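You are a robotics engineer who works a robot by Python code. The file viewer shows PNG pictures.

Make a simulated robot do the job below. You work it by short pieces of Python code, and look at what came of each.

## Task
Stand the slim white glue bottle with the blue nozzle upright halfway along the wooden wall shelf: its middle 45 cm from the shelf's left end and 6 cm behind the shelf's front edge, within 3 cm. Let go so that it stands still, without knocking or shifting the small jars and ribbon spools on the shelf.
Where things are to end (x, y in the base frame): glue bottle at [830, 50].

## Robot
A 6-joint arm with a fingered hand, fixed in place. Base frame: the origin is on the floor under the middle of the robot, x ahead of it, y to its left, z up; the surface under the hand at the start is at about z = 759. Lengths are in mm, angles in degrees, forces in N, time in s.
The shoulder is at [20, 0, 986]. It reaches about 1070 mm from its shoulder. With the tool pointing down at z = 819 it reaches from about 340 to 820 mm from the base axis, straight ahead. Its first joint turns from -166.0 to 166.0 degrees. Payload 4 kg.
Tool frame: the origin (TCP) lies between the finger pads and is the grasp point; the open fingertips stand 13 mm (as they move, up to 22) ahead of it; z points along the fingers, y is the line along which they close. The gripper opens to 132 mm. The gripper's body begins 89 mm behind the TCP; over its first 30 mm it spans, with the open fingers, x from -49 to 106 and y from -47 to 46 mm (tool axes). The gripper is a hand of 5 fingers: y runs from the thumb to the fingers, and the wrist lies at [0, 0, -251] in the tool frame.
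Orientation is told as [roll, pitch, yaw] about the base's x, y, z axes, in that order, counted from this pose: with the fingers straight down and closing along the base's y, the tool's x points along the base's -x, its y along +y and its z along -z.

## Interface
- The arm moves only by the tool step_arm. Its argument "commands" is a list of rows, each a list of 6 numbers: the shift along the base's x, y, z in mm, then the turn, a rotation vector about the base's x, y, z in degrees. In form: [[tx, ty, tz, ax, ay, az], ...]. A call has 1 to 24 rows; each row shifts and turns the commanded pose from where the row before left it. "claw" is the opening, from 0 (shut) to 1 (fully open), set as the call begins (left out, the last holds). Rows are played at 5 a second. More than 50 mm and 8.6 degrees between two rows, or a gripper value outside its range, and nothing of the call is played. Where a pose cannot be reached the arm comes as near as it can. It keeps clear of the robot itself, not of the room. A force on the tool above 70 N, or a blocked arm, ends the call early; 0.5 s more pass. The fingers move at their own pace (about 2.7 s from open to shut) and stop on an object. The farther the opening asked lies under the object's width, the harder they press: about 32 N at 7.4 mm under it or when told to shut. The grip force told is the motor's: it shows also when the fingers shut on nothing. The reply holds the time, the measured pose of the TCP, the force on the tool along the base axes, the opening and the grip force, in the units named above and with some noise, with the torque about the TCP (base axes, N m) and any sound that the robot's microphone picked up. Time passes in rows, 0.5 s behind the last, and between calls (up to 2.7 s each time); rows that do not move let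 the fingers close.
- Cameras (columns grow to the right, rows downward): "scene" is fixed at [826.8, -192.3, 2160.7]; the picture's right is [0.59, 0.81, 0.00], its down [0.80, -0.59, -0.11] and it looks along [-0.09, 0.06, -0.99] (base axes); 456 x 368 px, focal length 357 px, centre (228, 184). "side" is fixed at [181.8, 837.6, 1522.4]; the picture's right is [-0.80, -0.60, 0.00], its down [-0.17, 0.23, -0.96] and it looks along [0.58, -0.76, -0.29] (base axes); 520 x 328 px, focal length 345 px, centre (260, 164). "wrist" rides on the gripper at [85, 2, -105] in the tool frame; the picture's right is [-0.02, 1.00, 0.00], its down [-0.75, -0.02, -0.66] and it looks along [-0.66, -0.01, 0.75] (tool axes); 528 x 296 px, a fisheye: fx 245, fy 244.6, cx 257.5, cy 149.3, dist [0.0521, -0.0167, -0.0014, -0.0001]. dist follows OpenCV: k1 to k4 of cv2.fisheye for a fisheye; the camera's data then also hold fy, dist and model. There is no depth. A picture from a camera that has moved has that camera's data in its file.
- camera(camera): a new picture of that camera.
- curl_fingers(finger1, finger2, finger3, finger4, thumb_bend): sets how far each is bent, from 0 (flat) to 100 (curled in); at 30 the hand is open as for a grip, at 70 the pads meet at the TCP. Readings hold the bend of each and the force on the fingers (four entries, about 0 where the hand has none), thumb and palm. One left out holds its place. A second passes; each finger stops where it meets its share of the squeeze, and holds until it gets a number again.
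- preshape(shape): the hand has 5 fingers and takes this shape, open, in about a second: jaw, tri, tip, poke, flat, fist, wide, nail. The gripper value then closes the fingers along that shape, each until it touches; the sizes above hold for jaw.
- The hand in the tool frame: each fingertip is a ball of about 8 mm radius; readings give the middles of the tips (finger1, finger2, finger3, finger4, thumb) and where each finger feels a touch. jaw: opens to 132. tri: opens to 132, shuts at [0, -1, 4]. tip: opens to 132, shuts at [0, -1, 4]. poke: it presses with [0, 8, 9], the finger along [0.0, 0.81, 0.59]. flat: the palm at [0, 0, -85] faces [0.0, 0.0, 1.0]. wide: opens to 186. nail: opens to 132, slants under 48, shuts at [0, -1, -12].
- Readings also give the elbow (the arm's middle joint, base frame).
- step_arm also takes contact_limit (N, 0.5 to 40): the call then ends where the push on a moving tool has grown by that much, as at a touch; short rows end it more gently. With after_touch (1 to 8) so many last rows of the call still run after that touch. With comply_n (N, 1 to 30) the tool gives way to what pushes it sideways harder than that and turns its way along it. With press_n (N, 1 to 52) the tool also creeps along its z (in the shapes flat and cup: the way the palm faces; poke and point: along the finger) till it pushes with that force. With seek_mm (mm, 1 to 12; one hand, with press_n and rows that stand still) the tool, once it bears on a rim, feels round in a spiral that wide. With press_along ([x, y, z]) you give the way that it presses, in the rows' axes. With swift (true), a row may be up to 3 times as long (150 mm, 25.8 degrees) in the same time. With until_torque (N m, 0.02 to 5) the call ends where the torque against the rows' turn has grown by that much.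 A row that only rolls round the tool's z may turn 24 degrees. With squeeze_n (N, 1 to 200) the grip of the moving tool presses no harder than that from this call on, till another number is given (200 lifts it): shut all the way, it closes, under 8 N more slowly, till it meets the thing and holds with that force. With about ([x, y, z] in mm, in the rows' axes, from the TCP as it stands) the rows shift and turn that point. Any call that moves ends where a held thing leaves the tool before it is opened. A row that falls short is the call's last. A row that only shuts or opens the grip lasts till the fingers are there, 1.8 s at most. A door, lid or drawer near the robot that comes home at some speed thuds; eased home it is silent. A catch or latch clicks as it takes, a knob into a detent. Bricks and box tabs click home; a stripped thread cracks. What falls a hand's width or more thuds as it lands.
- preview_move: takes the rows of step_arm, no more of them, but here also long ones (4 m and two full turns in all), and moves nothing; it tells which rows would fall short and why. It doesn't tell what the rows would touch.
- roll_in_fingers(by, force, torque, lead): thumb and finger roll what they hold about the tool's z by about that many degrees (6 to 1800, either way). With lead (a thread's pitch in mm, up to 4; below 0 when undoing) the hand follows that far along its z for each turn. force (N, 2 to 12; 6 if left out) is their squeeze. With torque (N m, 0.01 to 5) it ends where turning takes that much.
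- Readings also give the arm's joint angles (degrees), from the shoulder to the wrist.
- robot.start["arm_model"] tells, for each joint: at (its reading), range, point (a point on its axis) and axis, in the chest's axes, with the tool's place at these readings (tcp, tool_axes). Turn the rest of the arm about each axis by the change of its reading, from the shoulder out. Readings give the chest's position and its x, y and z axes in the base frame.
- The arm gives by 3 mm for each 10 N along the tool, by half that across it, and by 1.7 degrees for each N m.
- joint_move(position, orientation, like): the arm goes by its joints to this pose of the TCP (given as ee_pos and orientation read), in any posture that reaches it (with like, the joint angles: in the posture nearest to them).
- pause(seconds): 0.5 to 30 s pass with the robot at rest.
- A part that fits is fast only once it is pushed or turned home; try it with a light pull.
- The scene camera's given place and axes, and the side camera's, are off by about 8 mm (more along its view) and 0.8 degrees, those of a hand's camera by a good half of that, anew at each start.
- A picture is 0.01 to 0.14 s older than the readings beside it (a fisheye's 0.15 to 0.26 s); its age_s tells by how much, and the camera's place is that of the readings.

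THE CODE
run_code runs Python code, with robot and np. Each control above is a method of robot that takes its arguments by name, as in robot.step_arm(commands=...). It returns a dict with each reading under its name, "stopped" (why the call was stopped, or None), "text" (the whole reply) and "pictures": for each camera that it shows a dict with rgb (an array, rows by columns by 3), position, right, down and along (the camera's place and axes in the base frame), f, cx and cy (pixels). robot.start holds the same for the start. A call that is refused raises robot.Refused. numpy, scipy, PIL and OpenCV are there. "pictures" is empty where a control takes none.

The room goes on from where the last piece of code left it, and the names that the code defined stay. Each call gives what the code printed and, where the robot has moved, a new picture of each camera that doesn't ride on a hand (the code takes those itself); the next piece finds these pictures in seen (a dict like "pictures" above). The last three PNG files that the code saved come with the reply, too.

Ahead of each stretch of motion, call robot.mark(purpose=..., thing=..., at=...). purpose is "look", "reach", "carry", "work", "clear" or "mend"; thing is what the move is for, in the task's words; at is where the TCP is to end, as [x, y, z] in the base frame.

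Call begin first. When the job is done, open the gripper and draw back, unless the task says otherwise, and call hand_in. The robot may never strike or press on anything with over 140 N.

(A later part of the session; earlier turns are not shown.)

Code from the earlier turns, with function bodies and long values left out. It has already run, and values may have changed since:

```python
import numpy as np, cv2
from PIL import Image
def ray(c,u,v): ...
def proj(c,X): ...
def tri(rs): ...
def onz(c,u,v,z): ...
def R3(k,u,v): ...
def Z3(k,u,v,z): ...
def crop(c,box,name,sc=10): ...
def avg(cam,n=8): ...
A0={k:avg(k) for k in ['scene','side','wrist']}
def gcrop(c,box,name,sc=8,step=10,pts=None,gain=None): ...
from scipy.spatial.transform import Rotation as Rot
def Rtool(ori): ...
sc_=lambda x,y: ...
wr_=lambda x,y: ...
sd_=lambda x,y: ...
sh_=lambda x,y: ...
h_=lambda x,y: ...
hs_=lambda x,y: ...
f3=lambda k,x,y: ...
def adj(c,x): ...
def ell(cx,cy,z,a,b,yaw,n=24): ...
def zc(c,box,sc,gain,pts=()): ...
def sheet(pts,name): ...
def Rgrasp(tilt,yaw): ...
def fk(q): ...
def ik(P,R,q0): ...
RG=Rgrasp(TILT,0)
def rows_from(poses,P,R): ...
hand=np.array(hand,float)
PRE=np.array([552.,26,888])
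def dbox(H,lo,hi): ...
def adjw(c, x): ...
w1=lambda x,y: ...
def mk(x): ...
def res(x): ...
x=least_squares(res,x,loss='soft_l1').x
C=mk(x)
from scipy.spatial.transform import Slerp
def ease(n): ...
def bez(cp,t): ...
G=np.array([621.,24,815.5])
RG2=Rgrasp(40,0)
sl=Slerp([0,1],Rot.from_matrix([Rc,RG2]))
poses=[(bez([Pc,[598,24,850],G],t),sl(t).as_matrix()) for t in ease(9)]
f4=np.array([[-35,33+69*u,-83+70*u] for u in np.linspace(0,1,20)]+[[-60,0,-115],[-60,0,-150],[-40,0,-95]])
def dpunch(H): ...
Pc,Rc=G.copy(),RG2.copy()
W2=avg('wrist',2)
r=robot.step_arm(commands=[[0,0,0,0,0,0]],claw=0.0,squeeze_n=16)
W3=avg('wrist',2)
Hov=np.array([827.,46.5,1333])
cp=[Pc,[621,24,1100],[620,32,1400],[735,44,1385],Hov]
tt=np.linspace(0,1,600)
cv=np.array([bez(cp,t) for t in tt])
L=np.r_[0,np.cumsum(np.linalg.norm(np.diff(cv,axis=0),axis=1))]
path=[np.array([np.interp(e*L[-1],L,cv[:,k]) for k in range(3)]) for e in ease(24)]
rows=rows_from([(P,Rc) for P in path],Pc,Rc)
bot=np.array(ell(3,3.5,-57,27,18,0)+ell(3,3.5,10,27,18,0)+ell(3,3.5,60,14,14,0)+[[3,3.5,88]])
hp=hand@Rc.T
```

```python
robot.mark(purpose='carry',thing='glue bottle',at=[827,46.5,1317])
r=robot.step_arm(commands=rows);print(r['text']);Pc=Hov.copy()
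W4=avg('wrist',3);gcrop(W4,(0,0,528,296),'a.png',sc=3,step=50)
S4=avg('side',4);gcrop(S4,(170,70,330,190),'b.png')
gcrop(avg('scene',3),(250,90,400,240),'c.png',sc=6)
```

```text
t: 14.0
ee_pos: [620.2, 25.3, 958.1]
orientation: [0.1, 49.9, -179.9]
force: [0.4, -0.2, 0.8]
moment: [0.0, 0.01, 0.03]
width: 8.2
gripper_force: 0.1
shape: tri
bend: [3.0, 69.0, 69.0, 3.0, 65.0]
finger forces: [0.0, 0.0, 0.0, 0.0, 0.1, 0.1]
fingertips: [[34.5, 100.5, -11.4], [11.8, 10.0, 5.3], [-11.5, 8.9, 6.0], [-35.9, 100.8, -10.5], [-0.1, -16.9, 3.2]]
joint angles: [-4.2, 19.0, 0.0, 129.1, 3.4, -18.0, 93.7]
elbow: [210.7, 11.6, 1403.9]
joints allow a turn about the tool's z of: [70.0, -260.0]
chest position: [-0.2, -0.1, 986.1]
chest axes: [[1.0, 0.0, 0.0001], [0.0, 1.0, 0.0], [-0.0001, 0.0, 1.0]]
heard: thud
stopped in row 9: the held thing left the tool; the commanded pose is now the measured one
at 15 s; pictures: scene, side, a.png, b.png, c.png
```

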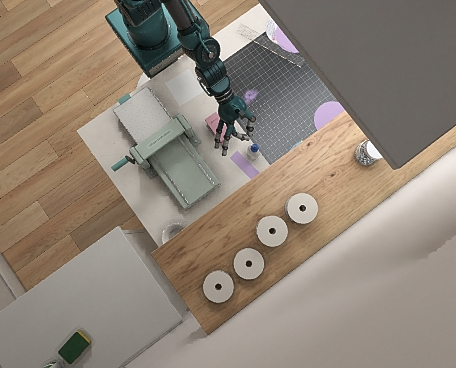

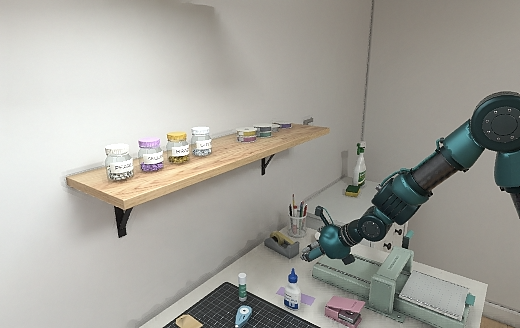

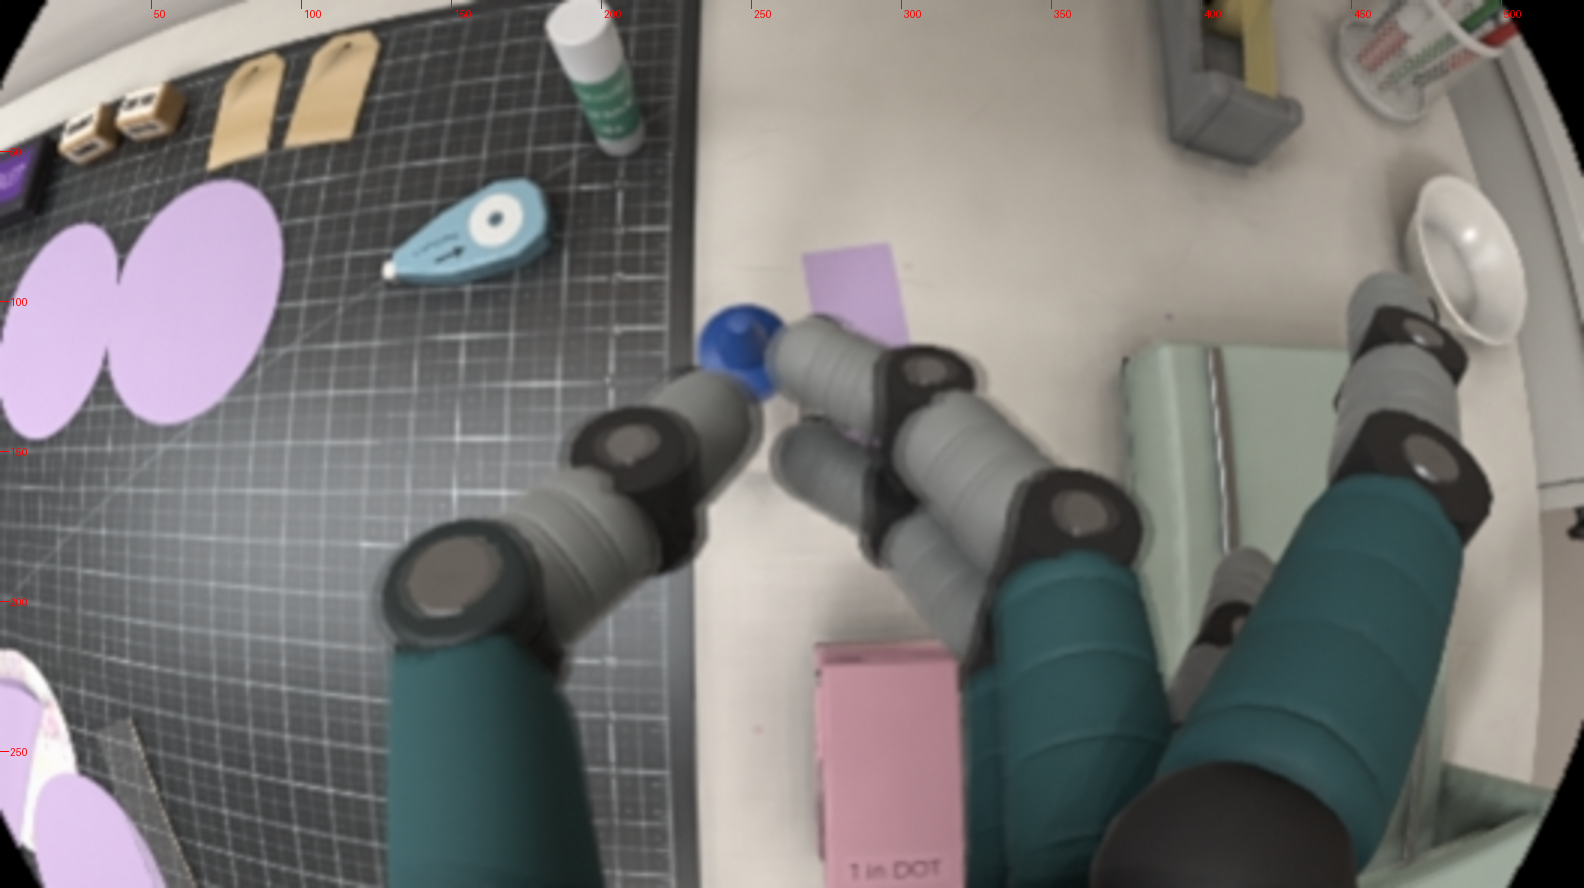

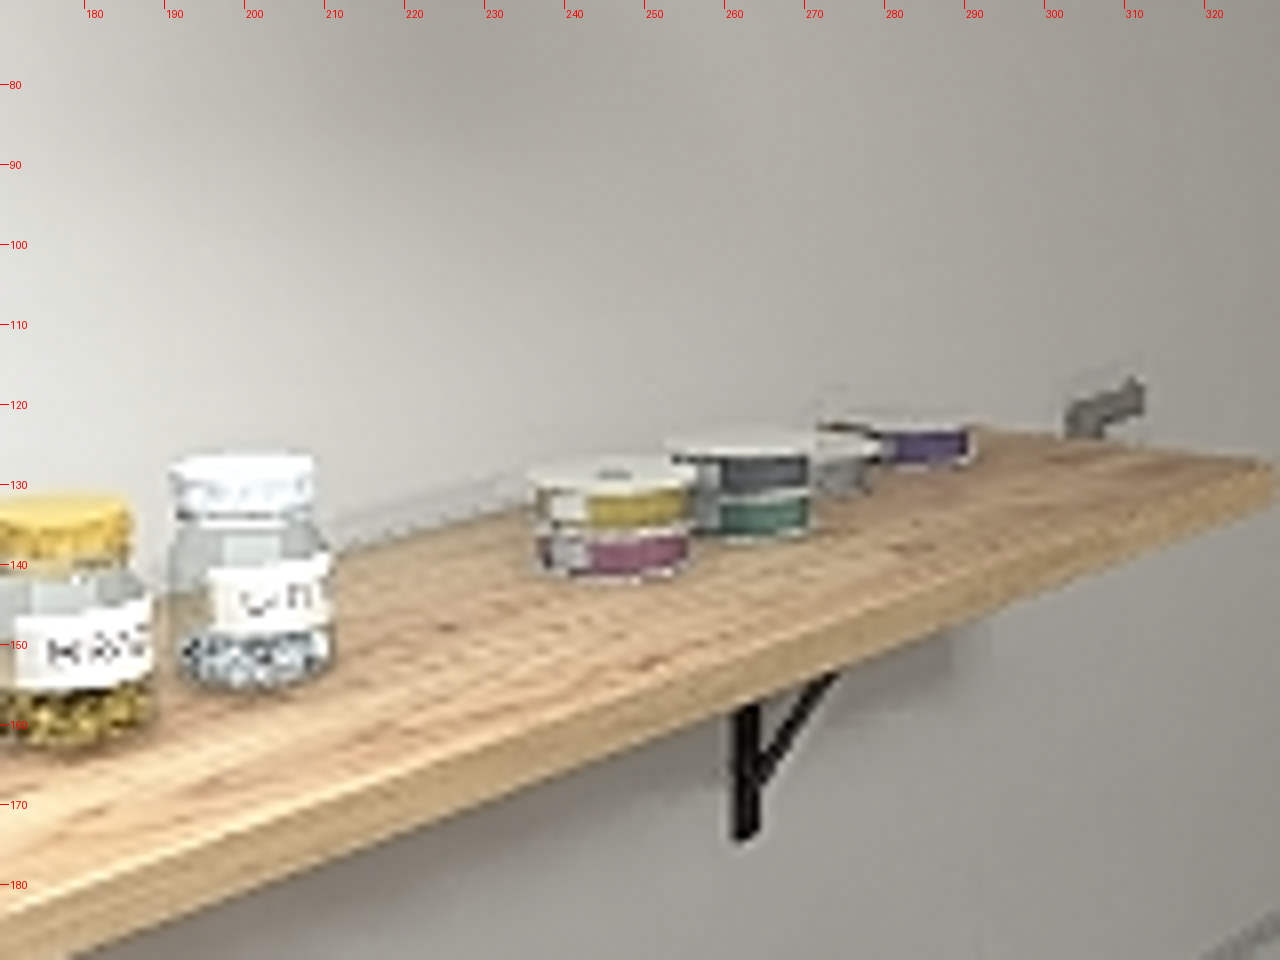

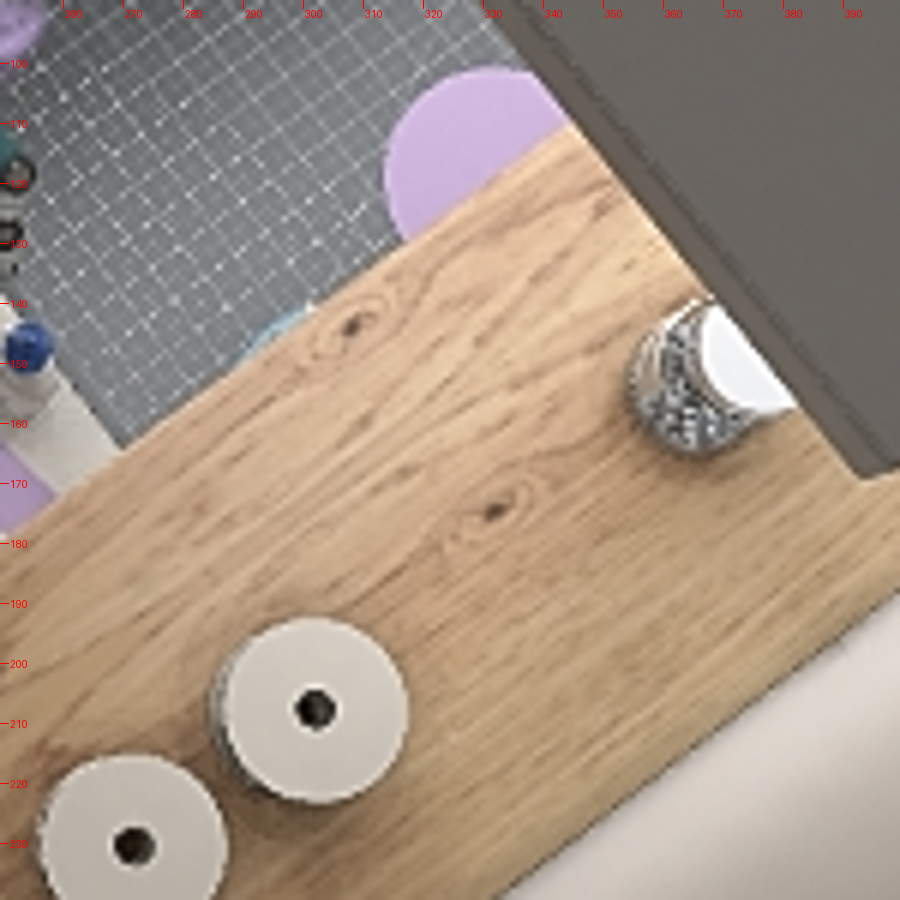

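```python
A1={k:avg(k,6) for k in ['scene','side','wrist']}
C1={'scene':adj(A1['scene'],x[0:6]),'side':adj(A1['side'],x[6:12]),'wrist':adjw(A1['wrist'],x[12:18])}
def sheet2(C1,pts,name):
    ims=[zc(C1['scene'],(237,134,269,170),16,(60,240),pts),zc(C1['wrist'],(222,90,286,190),8,(40,240),pts),zc(C1['side'],(276,262,308,316),16,(60,240),pts)]
    W=Image.new('RGB',(1536,864))
    for i,m in enumerate(ims): W.paste(m,(512*i,0))
    W.save(name)
sheet2(C1,[],'a.png')
for k in ['scene','side']:
    d=np.abs(A1[k]['rgb'].astype(int)-A0[k]['rgb']).sum(2).clip(0,255).astype(np.uint8)
    Image.fromarray(d).resize((d.shape[1]*2,d.shape[0]*2)).save('d_'+k+'.png')
```

```text
at 15 s; pictures: a.png, d_scene.png, d_side.png
```

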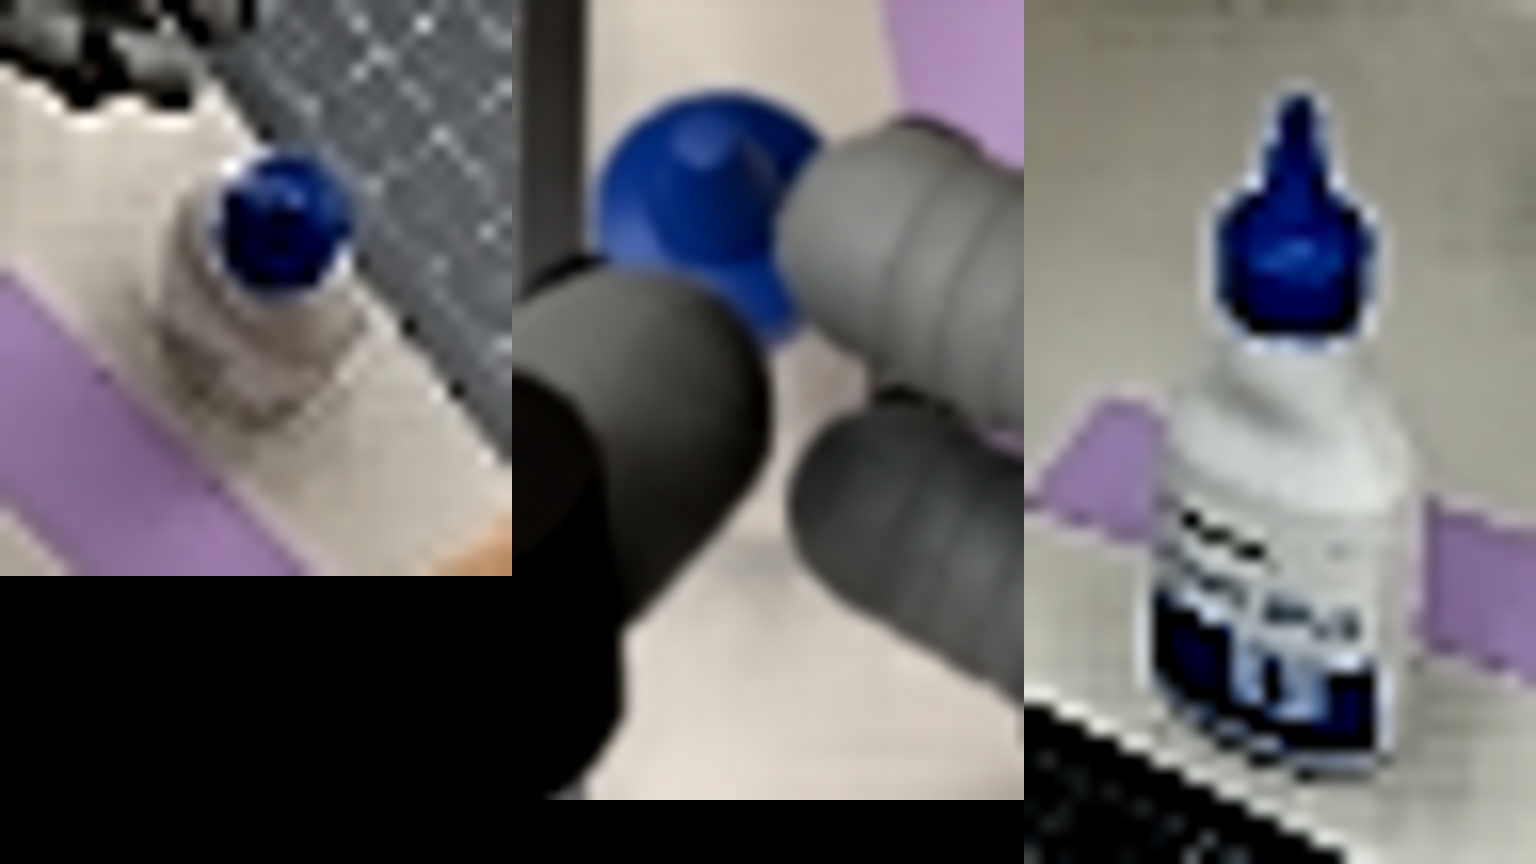

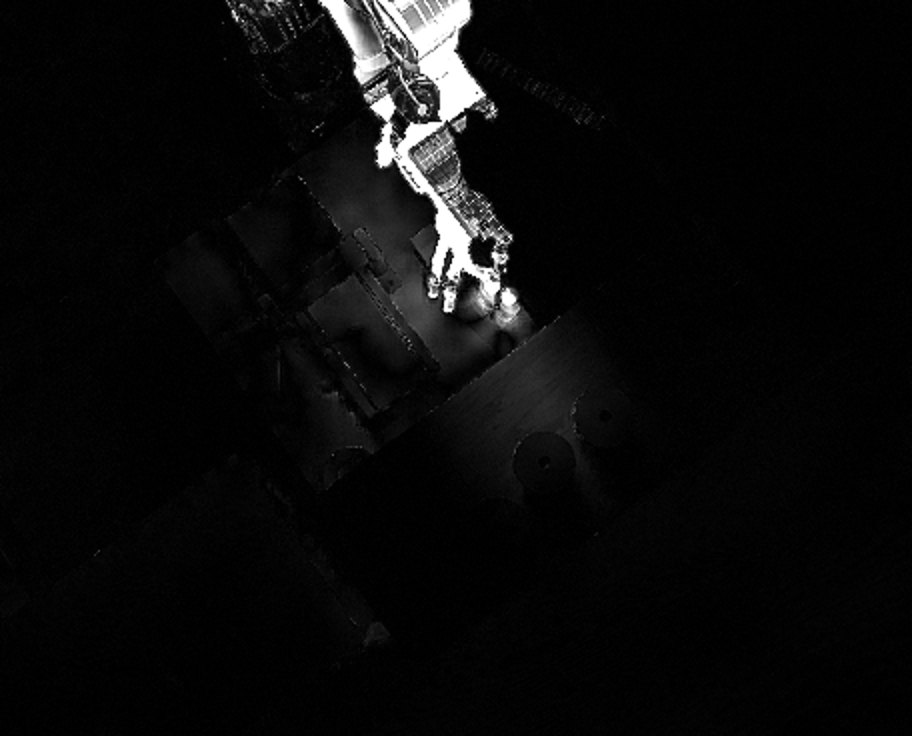

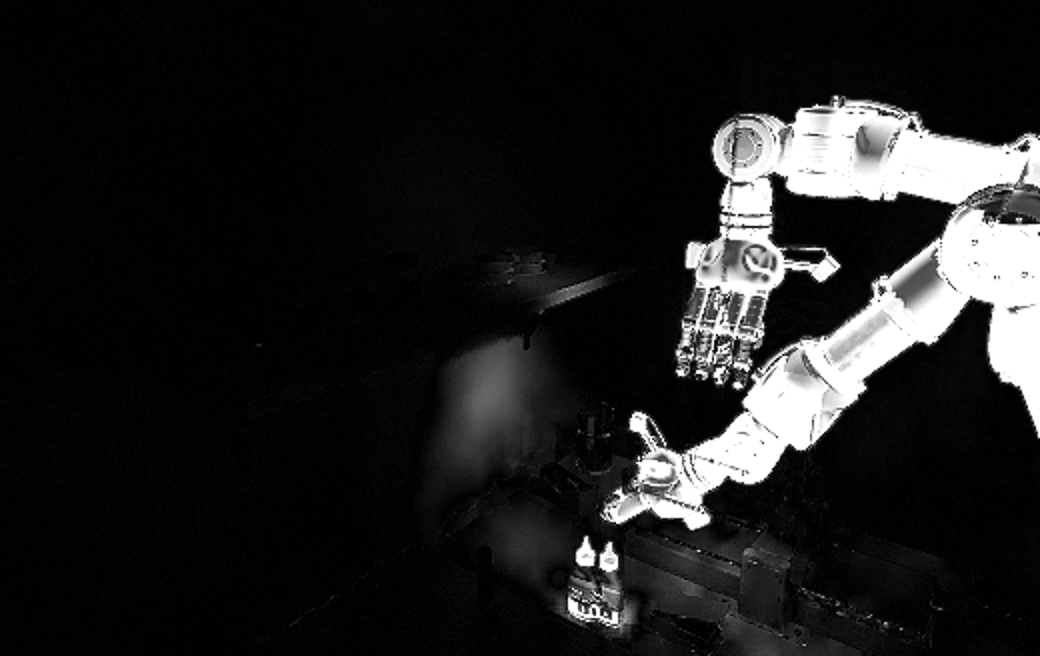

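```python
print('tip',tri([ray(C1['wrist'],222+(710-512)/8,90+138/8),ray(C1['side'],276+(1298-1024)/16,262+100/16)]))
print('cap',tri([ray(C1['scene'],237+285/16,134+226/16),ray(C1['side'],276+(1295-1024)/16,262+265/16)]))
B2=tri([ray(C1['wrist'],222+(710-512)/8,90+138/8),ray(C1['side'],276+(1298-1024)/16,262+100/16)])[0]
for yaw,n in ((0,'a.png'),(12,'b.png')):
    sheet2(C1,ell(B2[0],B2[1],761,26,17.5,yaw)+ell(B2[0],B2[1],822,26,17.5,yaw),n)
```

```text
tip (array([658.3,  35.3, 901.2]), [1.8, 1.8])
cap (array([658.6,  38.1, 866.4]), [0.5, 0.5])
at 15 s; pictures: a.png, b.png
```

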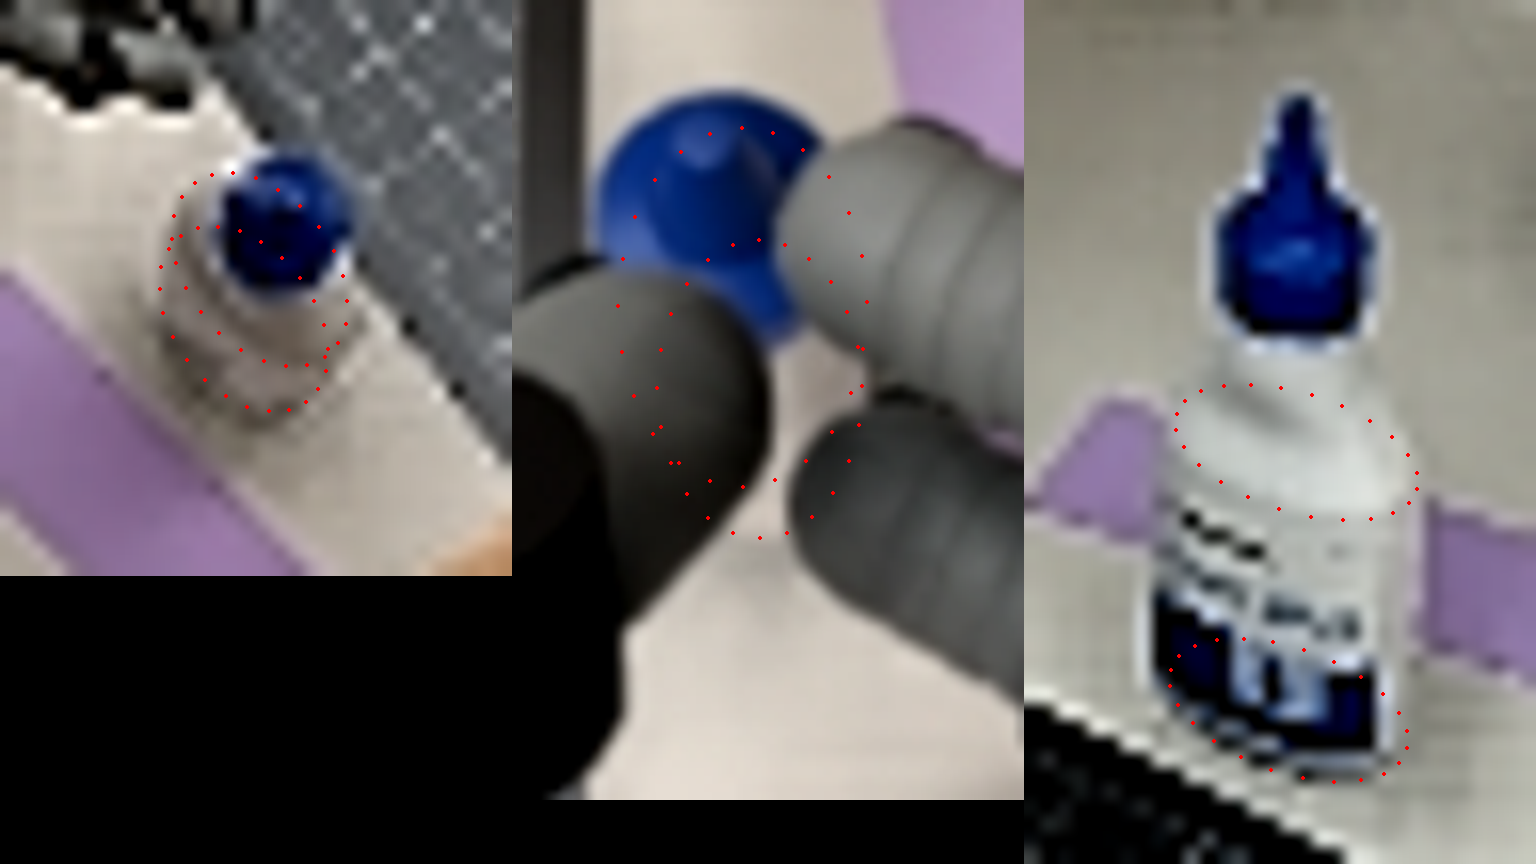

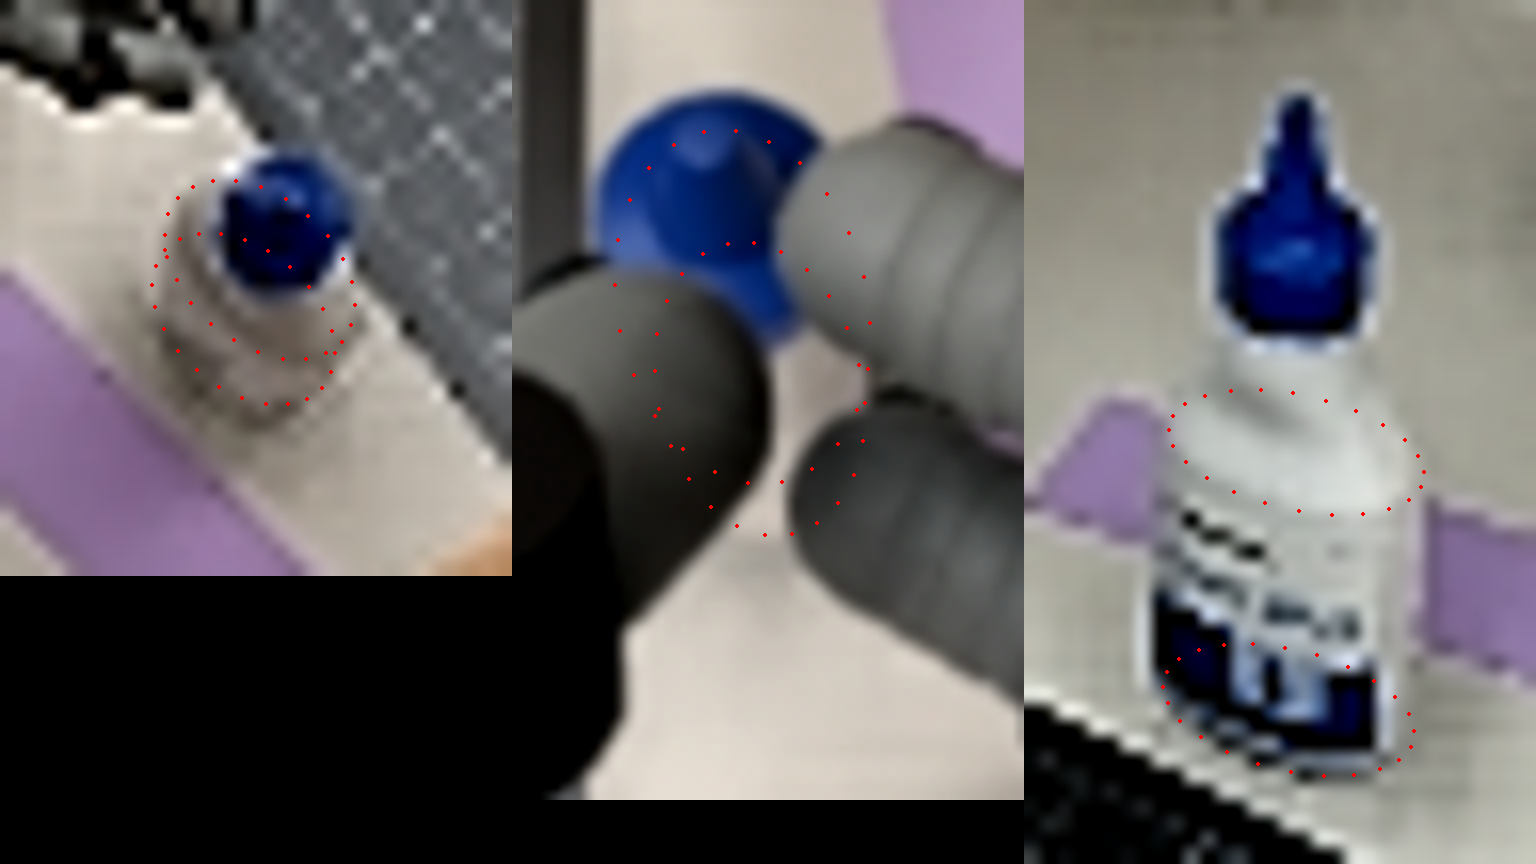

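```python
Pc=np.array(r['ee_pos']);Rc=Rtool(r['orientation'])
PRE2=np.array([610.,32,846]);RG3=Rgrasp(40,5)
sl=Slerp([0,1],Rot.from_matrix([Rc,RG3]))
poses=[(bez([Pc,[598,28,890],PRE2],t),sl(t).as_matrix()) for t in ease(10)]
rows=rows_from(poses,Pc,Rc)
print([dpunch(P+f4@R.T).min().round(1) for P,R in poses][-3:], dpunch(np.array([655,36,799])+f4@RG3.T).min().round(1))
pv=robot.preview_move(commands=rows)['text'];print(pv)
robot.mark(purpose='mend',thing='glue bottle',at=[655,36,799])
r=robot.step_arm(commands=rows,claw=0.65);print(r['text']);Pc,Rc=PRE2.copy(),RG3.copy()
W5=adjw(avg('wrist',4),x[12:18]);gcrop(W5,(0,0,528,296),'a.png',sc=3,step=50)
```

```text
[np.float64(49.3), np.float64(44.1), np.float64(42.4)] 21.9
every row is in reach
fingertips at the last pose, as now bent (base frame): [[632.0, -69.0, 880.0], [623.0, 28.0, 851.0], [607.0, 27.0, 833.0], [587.0, -73.0, 827.0], [612.0, 42.0, 844.0]]
t: 16.9
ee_pos: [610.2, 31.0, 846.2]
orientation: [0.0, 50.0, -174.9]
force: [-0.3, 1.1, 0.3]
moment: [0.01, 0.0, 0.03]
width: 83.8
gripper_force: 0.0
shape: tri
bend: [2.0, 44.0, 44.0, 2.0, 46.0]
finger forces: [0.0, 0.1, 0.0, 0.1, 0.0, 0.0]
fingertips: [[34.4, 101.5, -12.3], [11.6, 50.8, 5.0], [-11.6, 50.9, 5.1], [-35.2, 102.2, -11.6], [0.6, -52.2, 2.9]]
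joint angles: [-1.4, 32.7, 0.0, 134.4, -3.5, -37.1, 85.5]
elbow: [301.2, 5.3, 1347.5]
joints allow a turn about the tool's z of: [80.0, -250.0]
chest position: [-0.1, -0.1, 986.1]
chest axes: [[1.0, 0.0, 0.0], [0.0, 1.0, 0.0], [0.0, 0.0, 1.0]]
at 17 s; pictures: scene, side, a.png
```

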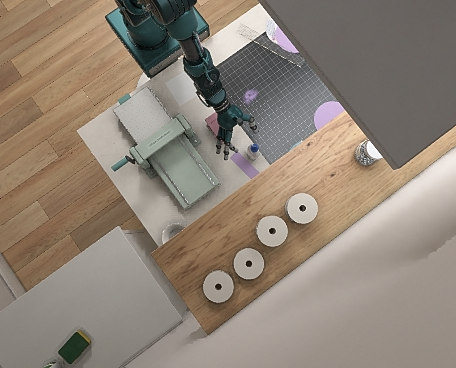

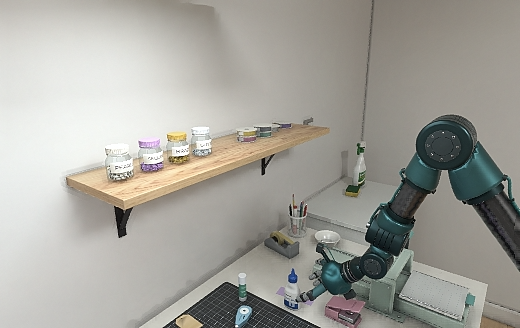

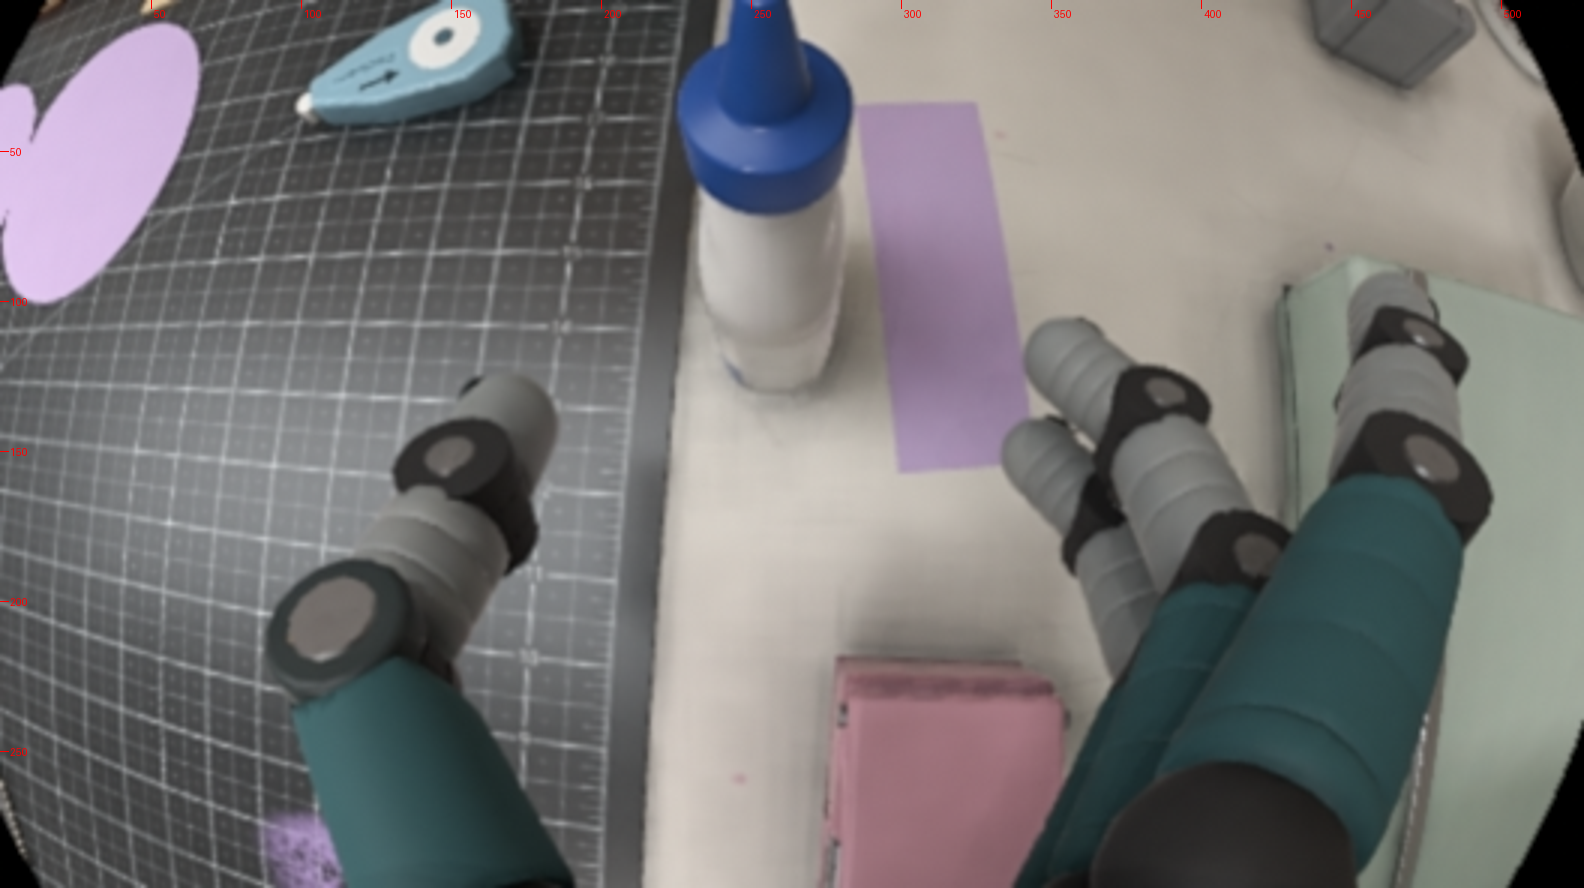

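```python
W2a=adjw(W2,x[12:18])
def capfit(c,pts,z0=873):
    return [onz(c,u/3,v/3,z0) for u,v in pts]
# cap rim: left, right, near
print('W1',capfit(C['w1'],[(724,130),(846,130),(785,180)]))
print('W2',capfit(W2a,[(634,298),(908,298),(771,430)]))
print('W5',capfit(W5,[(678,103),(853,103),(767,173)]))
print('W2 tip',onz(W2a,763/3,162/3,901), 'tri',tri([ray(W2a,763/3,162/3),ray(C['w1'],784/3,53/3),ray(C['side'],260+359/8,235+288/8)]))
print('W5 base near',onz(W5,776/3,391/3,760),'W1 base near',onz(C['w1'],787/3,363/3,760))
pts=ell(658.5,36,761,26,17.5,5)+ell(658.5,36,815,26,17.5,5)+ell(658.5,36,873,14,14,0)
a=zc(W5,(215,5,295,140),7,(60,240),pts);b=zc(W5,(215,5,295,140),7,(120,215))
Wd=Image.new('RGB',(1120,945));Wd.paste(a,(0,0));Wd.paste(b,(560,0));Wd.save('a.png')
```

```text
W1 [array([623.5,  38.1, 873. ]), array([622.8,   9.6, 873. ]), array([609.1,  24.1, 873. ])]
W2 [array([622.1,  38.2, 873. ]), array([621.6,   8.4, 873. ]), array([607.3,  23.4, 873. ])]
W5 [array([658.6,  50.6, 873. ]), array([660.4,  21. , 873. ]), array([645.4,  34.3, 873. ])]
W2 tip [622.   23.2 901. ] tri (array([624.2,  23.6, 899.1]), [1.1, 0.2, 0.9])
W5 base near [635.2  34.  760. ] W1 base near [599.8  24.4 760. ]
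at 17 s; pictures: a.png
```

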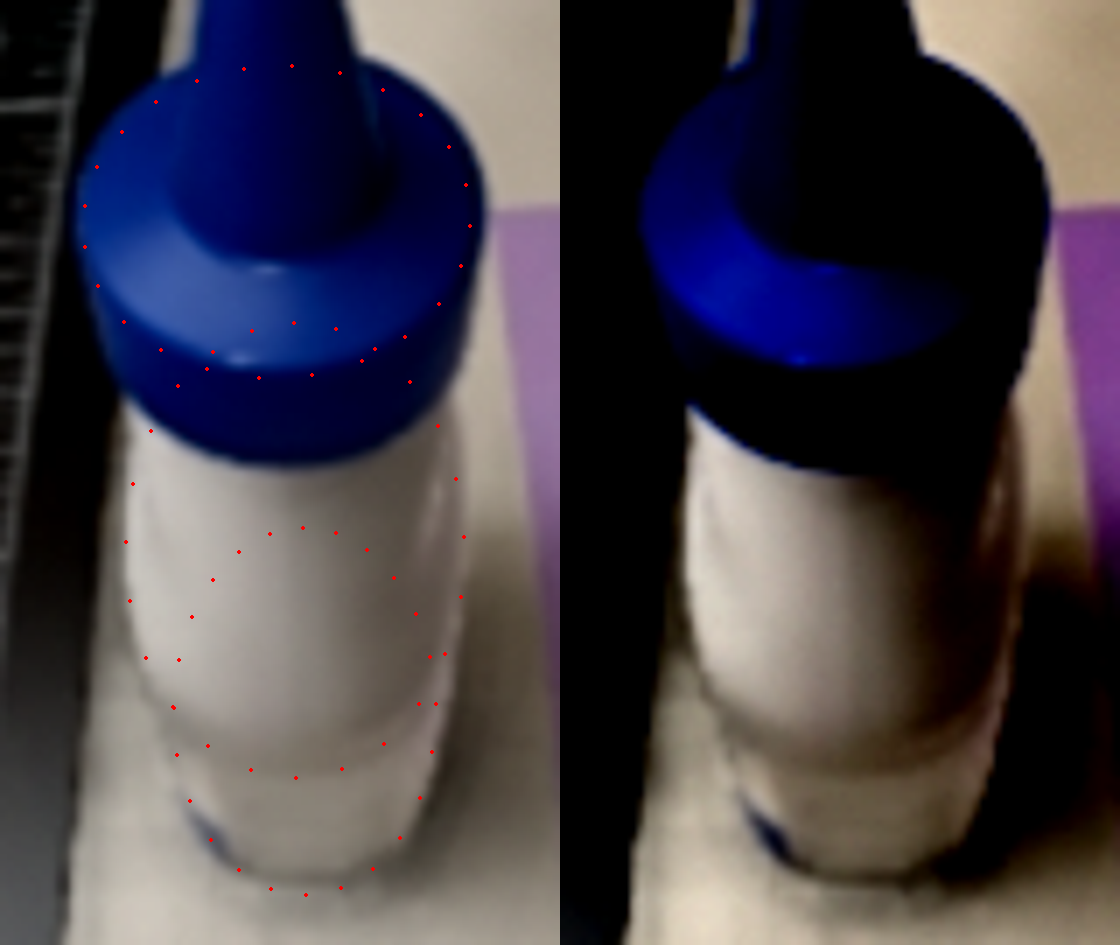

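```python
G2=np.array([659.,33.3,799])
poses=[(Pc+(G2-Pc)*t,Rc) for t in ease(7)]
r=robot.step_arm(commands=rows_from(poses,Pc,Rc));Pc=G2.copy();print(r['ee_pos'],r['force'],r['stopped'],r['finger forces'])
if r['stopped'] is None and max(r['finger forces'])<.6:
    r=robot.step_arm(commands=[[0,0,0,0,0,0]],claw=0.0,squeeze_n=16);print(r['text'])
W6=adjw(avg('wrist',3),x[12:18]);gcrop(W6,(0,0,528,296),'a.png',sc=3,step=50)
gcrop(avg('side',3),(260,235,440,328),'b.png')
```

```text
[658.9, 32.1, 798.4] [-0.2, -0.3, 0.2] None [0.0, 0.0, 0.0, 0.0, 0.0, 0.1]
t: 22.3
ee_pos: [658.9, 32.3, 798.2]
orientation: [0.1, 50.0, -174.9]
force: [0.1, -0.5, 0.6]
mean force: [-0.06, -0.03, 0.08]
moment: [0.01, -0.01, 0.02]
width: 28.3
gripper_force: 15.8
shape: tri
bend: [13.0, 64.0, 64.0, 13.0, 59.0]
finger forces: [0.1, 7.2, 7.1, 0.1, 14.2, 0.0]
fingertips: [[34.3, 90.8, -3.3], [11.9, 17.9, 5.2], [-11.8, 17.6, 5.0], [-34.9, 91.3, -3.0], [0.0, -28.7, 3.2]]
touch: [-, [11.2, 12.3, 3.6], [-10.9, 11.1, 5.1], -, [0.7, -21.0, 2.8]]
joint angles: [-1.4, 41.4, 0.0, 126.1, -3.5, -37.5, 85.5]
elbow: [350.3, 10.0, 1300.3]
joints allow a turn about the tool's z of: [80.0, -250.0]
chest position: [-0.1, -0.1, 986.1]
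chest axes: [[1.0, 0.0, 0.0], [0.0, 1.0, 0.0], [0.0, 0.0, 1.0]]
at 22 s; pictures: scene, side, a.png, b.png
```

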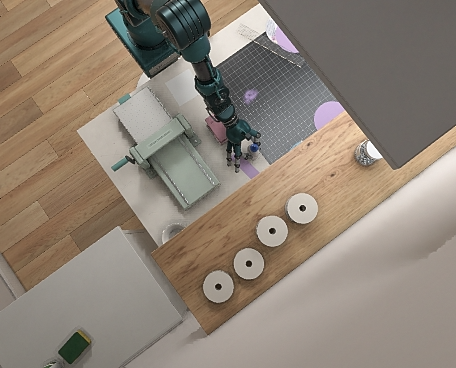

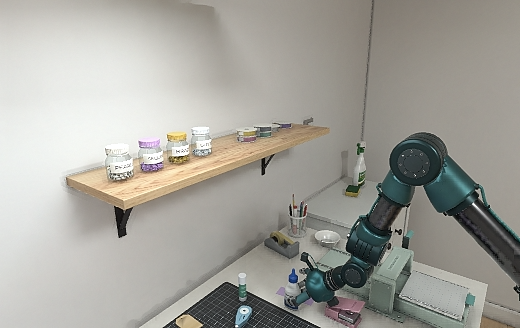

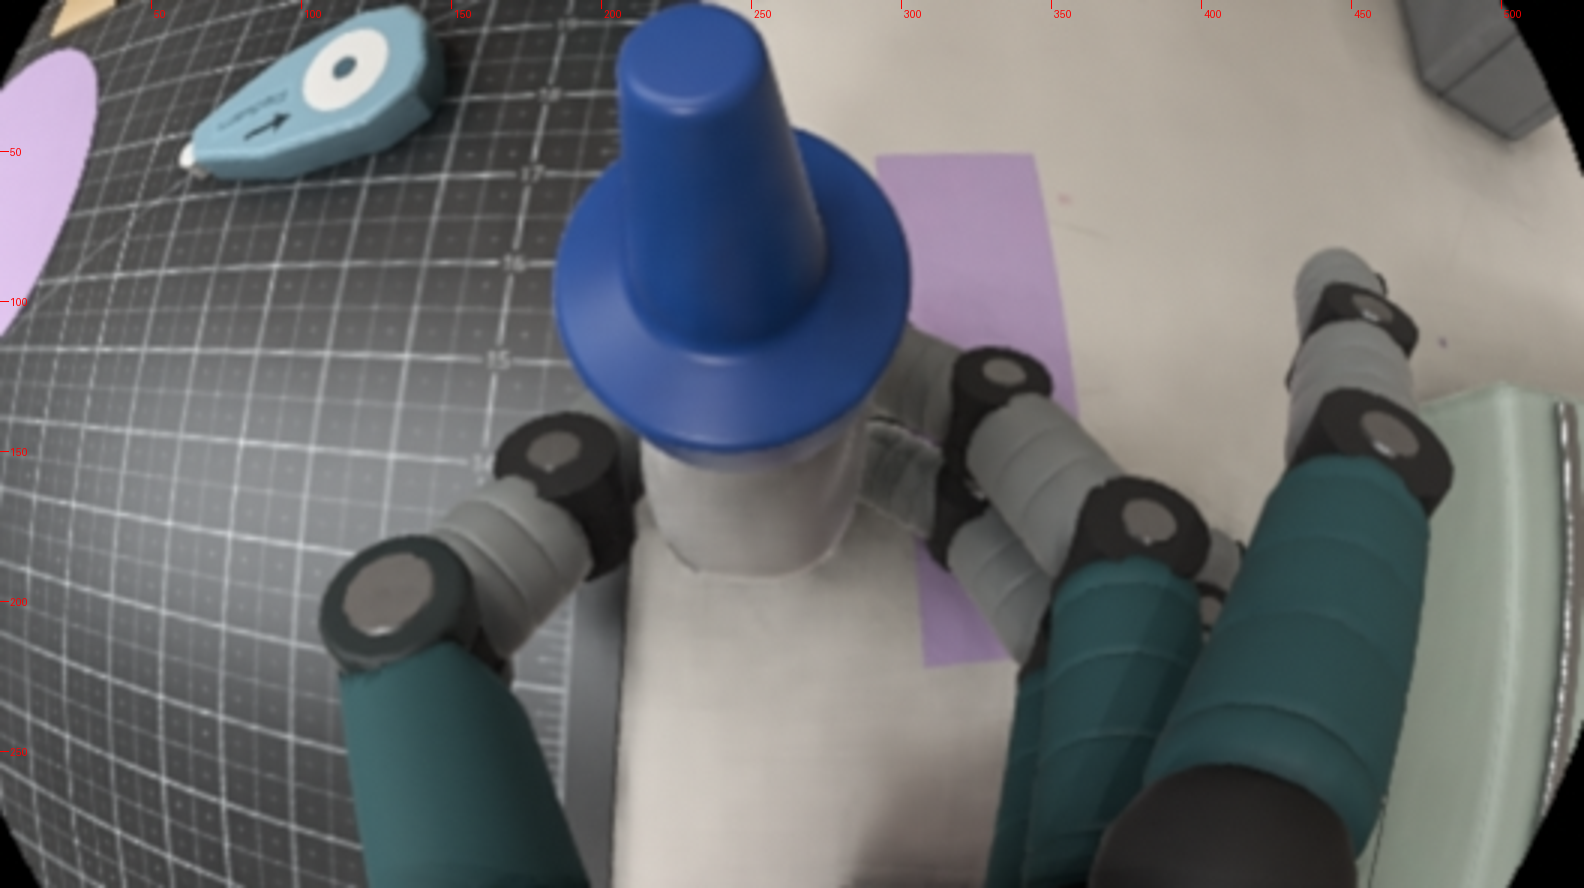

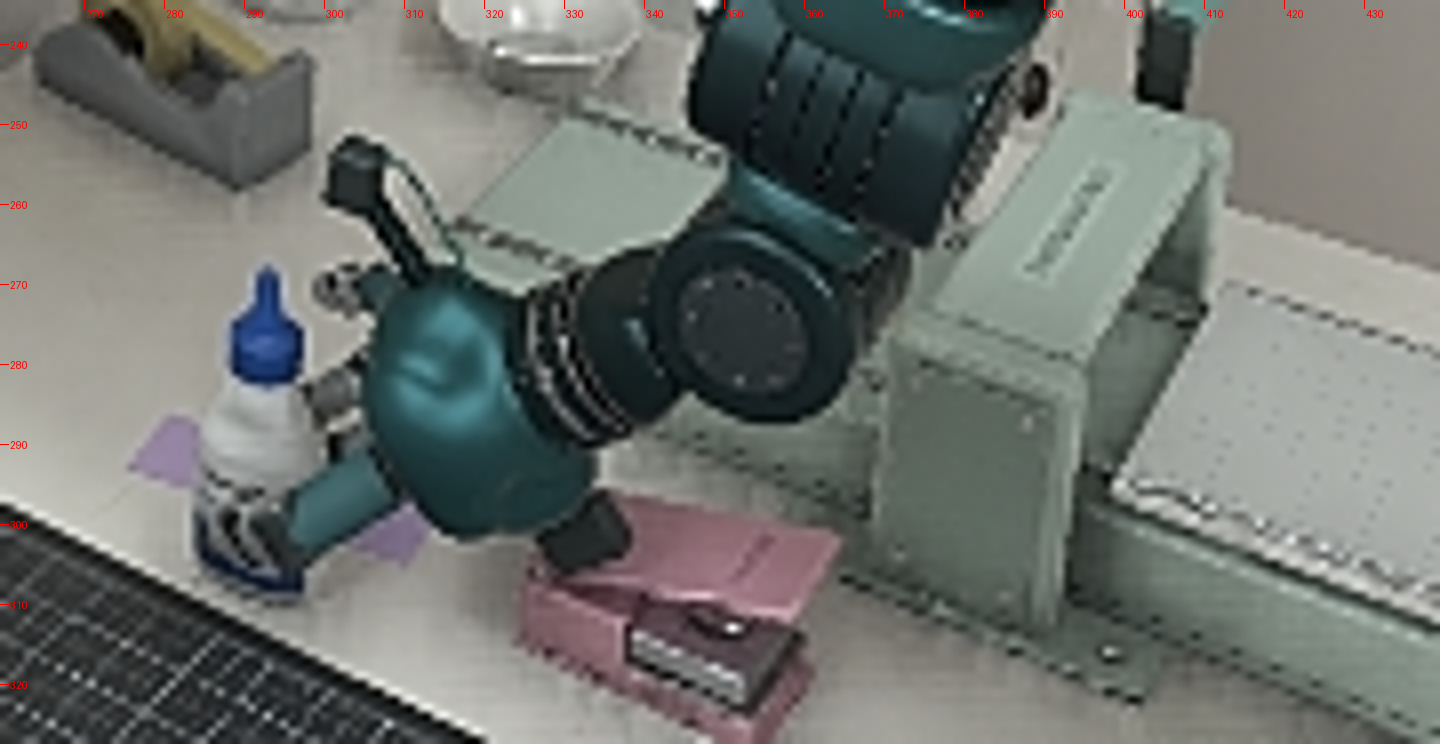

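```python
def blue(c):
    a=c['rgb'].astype(int)[:200,150:340];m=(a[...,2]>a[...,0]+35)&(a[...,2]>a[...,1]+25)&(a[...,0]<110)
    v,u=np.nonzero(m);return [round(u.mean()+150,1),round(v.mean(),1),int(m.sum())] if len(u) else None
print('on table',blue(W6))
robot.mark(purpose='mend',thing='glue bottle',at=[659,33,814])
r=robot.step_arm(commands=[[0,0,4,0,0,0],[0,0,7,0,0,0],[0,0,4,0,0,0]]);Pc=Pc+[0,0,15];print(r['text'])
c=robot.camera(camera='wrist');print(c.get('t'),blue(c['pictures']['wrist']))
r=robot.pause(seconds=1.0);print(r['text'])
c=robot.camera(camera='wrist');print(c.get('t'),blue(c['pictures']['wrist']))
gcrop(c['pictures']['wrist'],(0,0,528,296),'a.png',sc=2,step=50)
```

```text
on table [np.float64(239.8), np.float64(84.9), 11867]
t: 23.3
ee_pos: [659.8, 31.8, 813.7]
orientation: [0.1, 50.0, -174.9]
force: [-0.9, 0.0, -0.4]
moment: [-0.01, 0.0, 0.01]
width: 28.3
gripper_force: 15.9
shape: tri
bend: [25.0, 64.0, 64.0, 25.0, 59.0]
finger forces: [0.0, 7.1, 7.0, 0.0, 14.2, 0.0]
fingertips: [[34.9, 77.9, 4.6], [11.9, 17.9, 5.2], [-11.5, 18.2, 5.5], [-34.9, 79.8, 4.0], [0.0, -28.7, 3.2]]
touch: [-, [11.1, 12.0, 3.7], [-11.4, 11.7, 4.7], -, [-0.3, -20.9, 2.5]]
joint angles: [-1.4, 39.4, 0.0, 126.2, -3.4, -35.5, 85.6]
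elbow: [339.9, 6.9, 1311.2]
joints allow a turn about the tool's z of: [80.0, -250.0]
chest position: [-0.1, -0.1, 986.1]
chest axes: [[1.0, 0.0, 0.0], [0.0, 1.0, 0.0], [0.0, 0.0, 1.0]]
None [np.float64(239.8), np.float64(87.0), 11731]
t: 24.3
ee_pos: [659.8, 31.8, 813.7]
orientation: [0.2, 50.1, -174.9]
force: [-0.3, 0.0, -1.0]
mean force: [-0.1, 0.1, -1.4]
moment: [-0.03, 0.01, 0.01]
width: 28.3
gripper_force: 15.7
shape: tri
bend: [25.0, 64.0, 64.0, 25.0, 59.0]
finger forces: [0.0, 7.1, 7.2, 0.1, 14.3, 0.1]
fingertips: [[34.9, 77.9, 4.6], [11.9, 17.9, 5.2], [-11.5, 18.2, 5.5], [-34.9, 79.8, 4.0], [0.0, -28.7, 3.2]]
touch: [-, [11.1, 11.8, 4.2], [-11.3, 12.3, 5.1], -, [-0.1, -20.8, 3.6]]
joint angles: [-1.4, 39.4, 0.0, 126.2, -3.4, -35.6, 85.6]
elbow: [339.9, 6.9, 1311.2]
chest position: [-0.1, -0.1, 986.1]
chest axes: [[1.0, 0.0, 0.0], [0.0, 1.0, 0.0], [0.0, 0.0, 1.0]]
None [np.float64(239.8), np.float64(87.0), 11740]
at 24 s; pictures: scene, side, a.png
```

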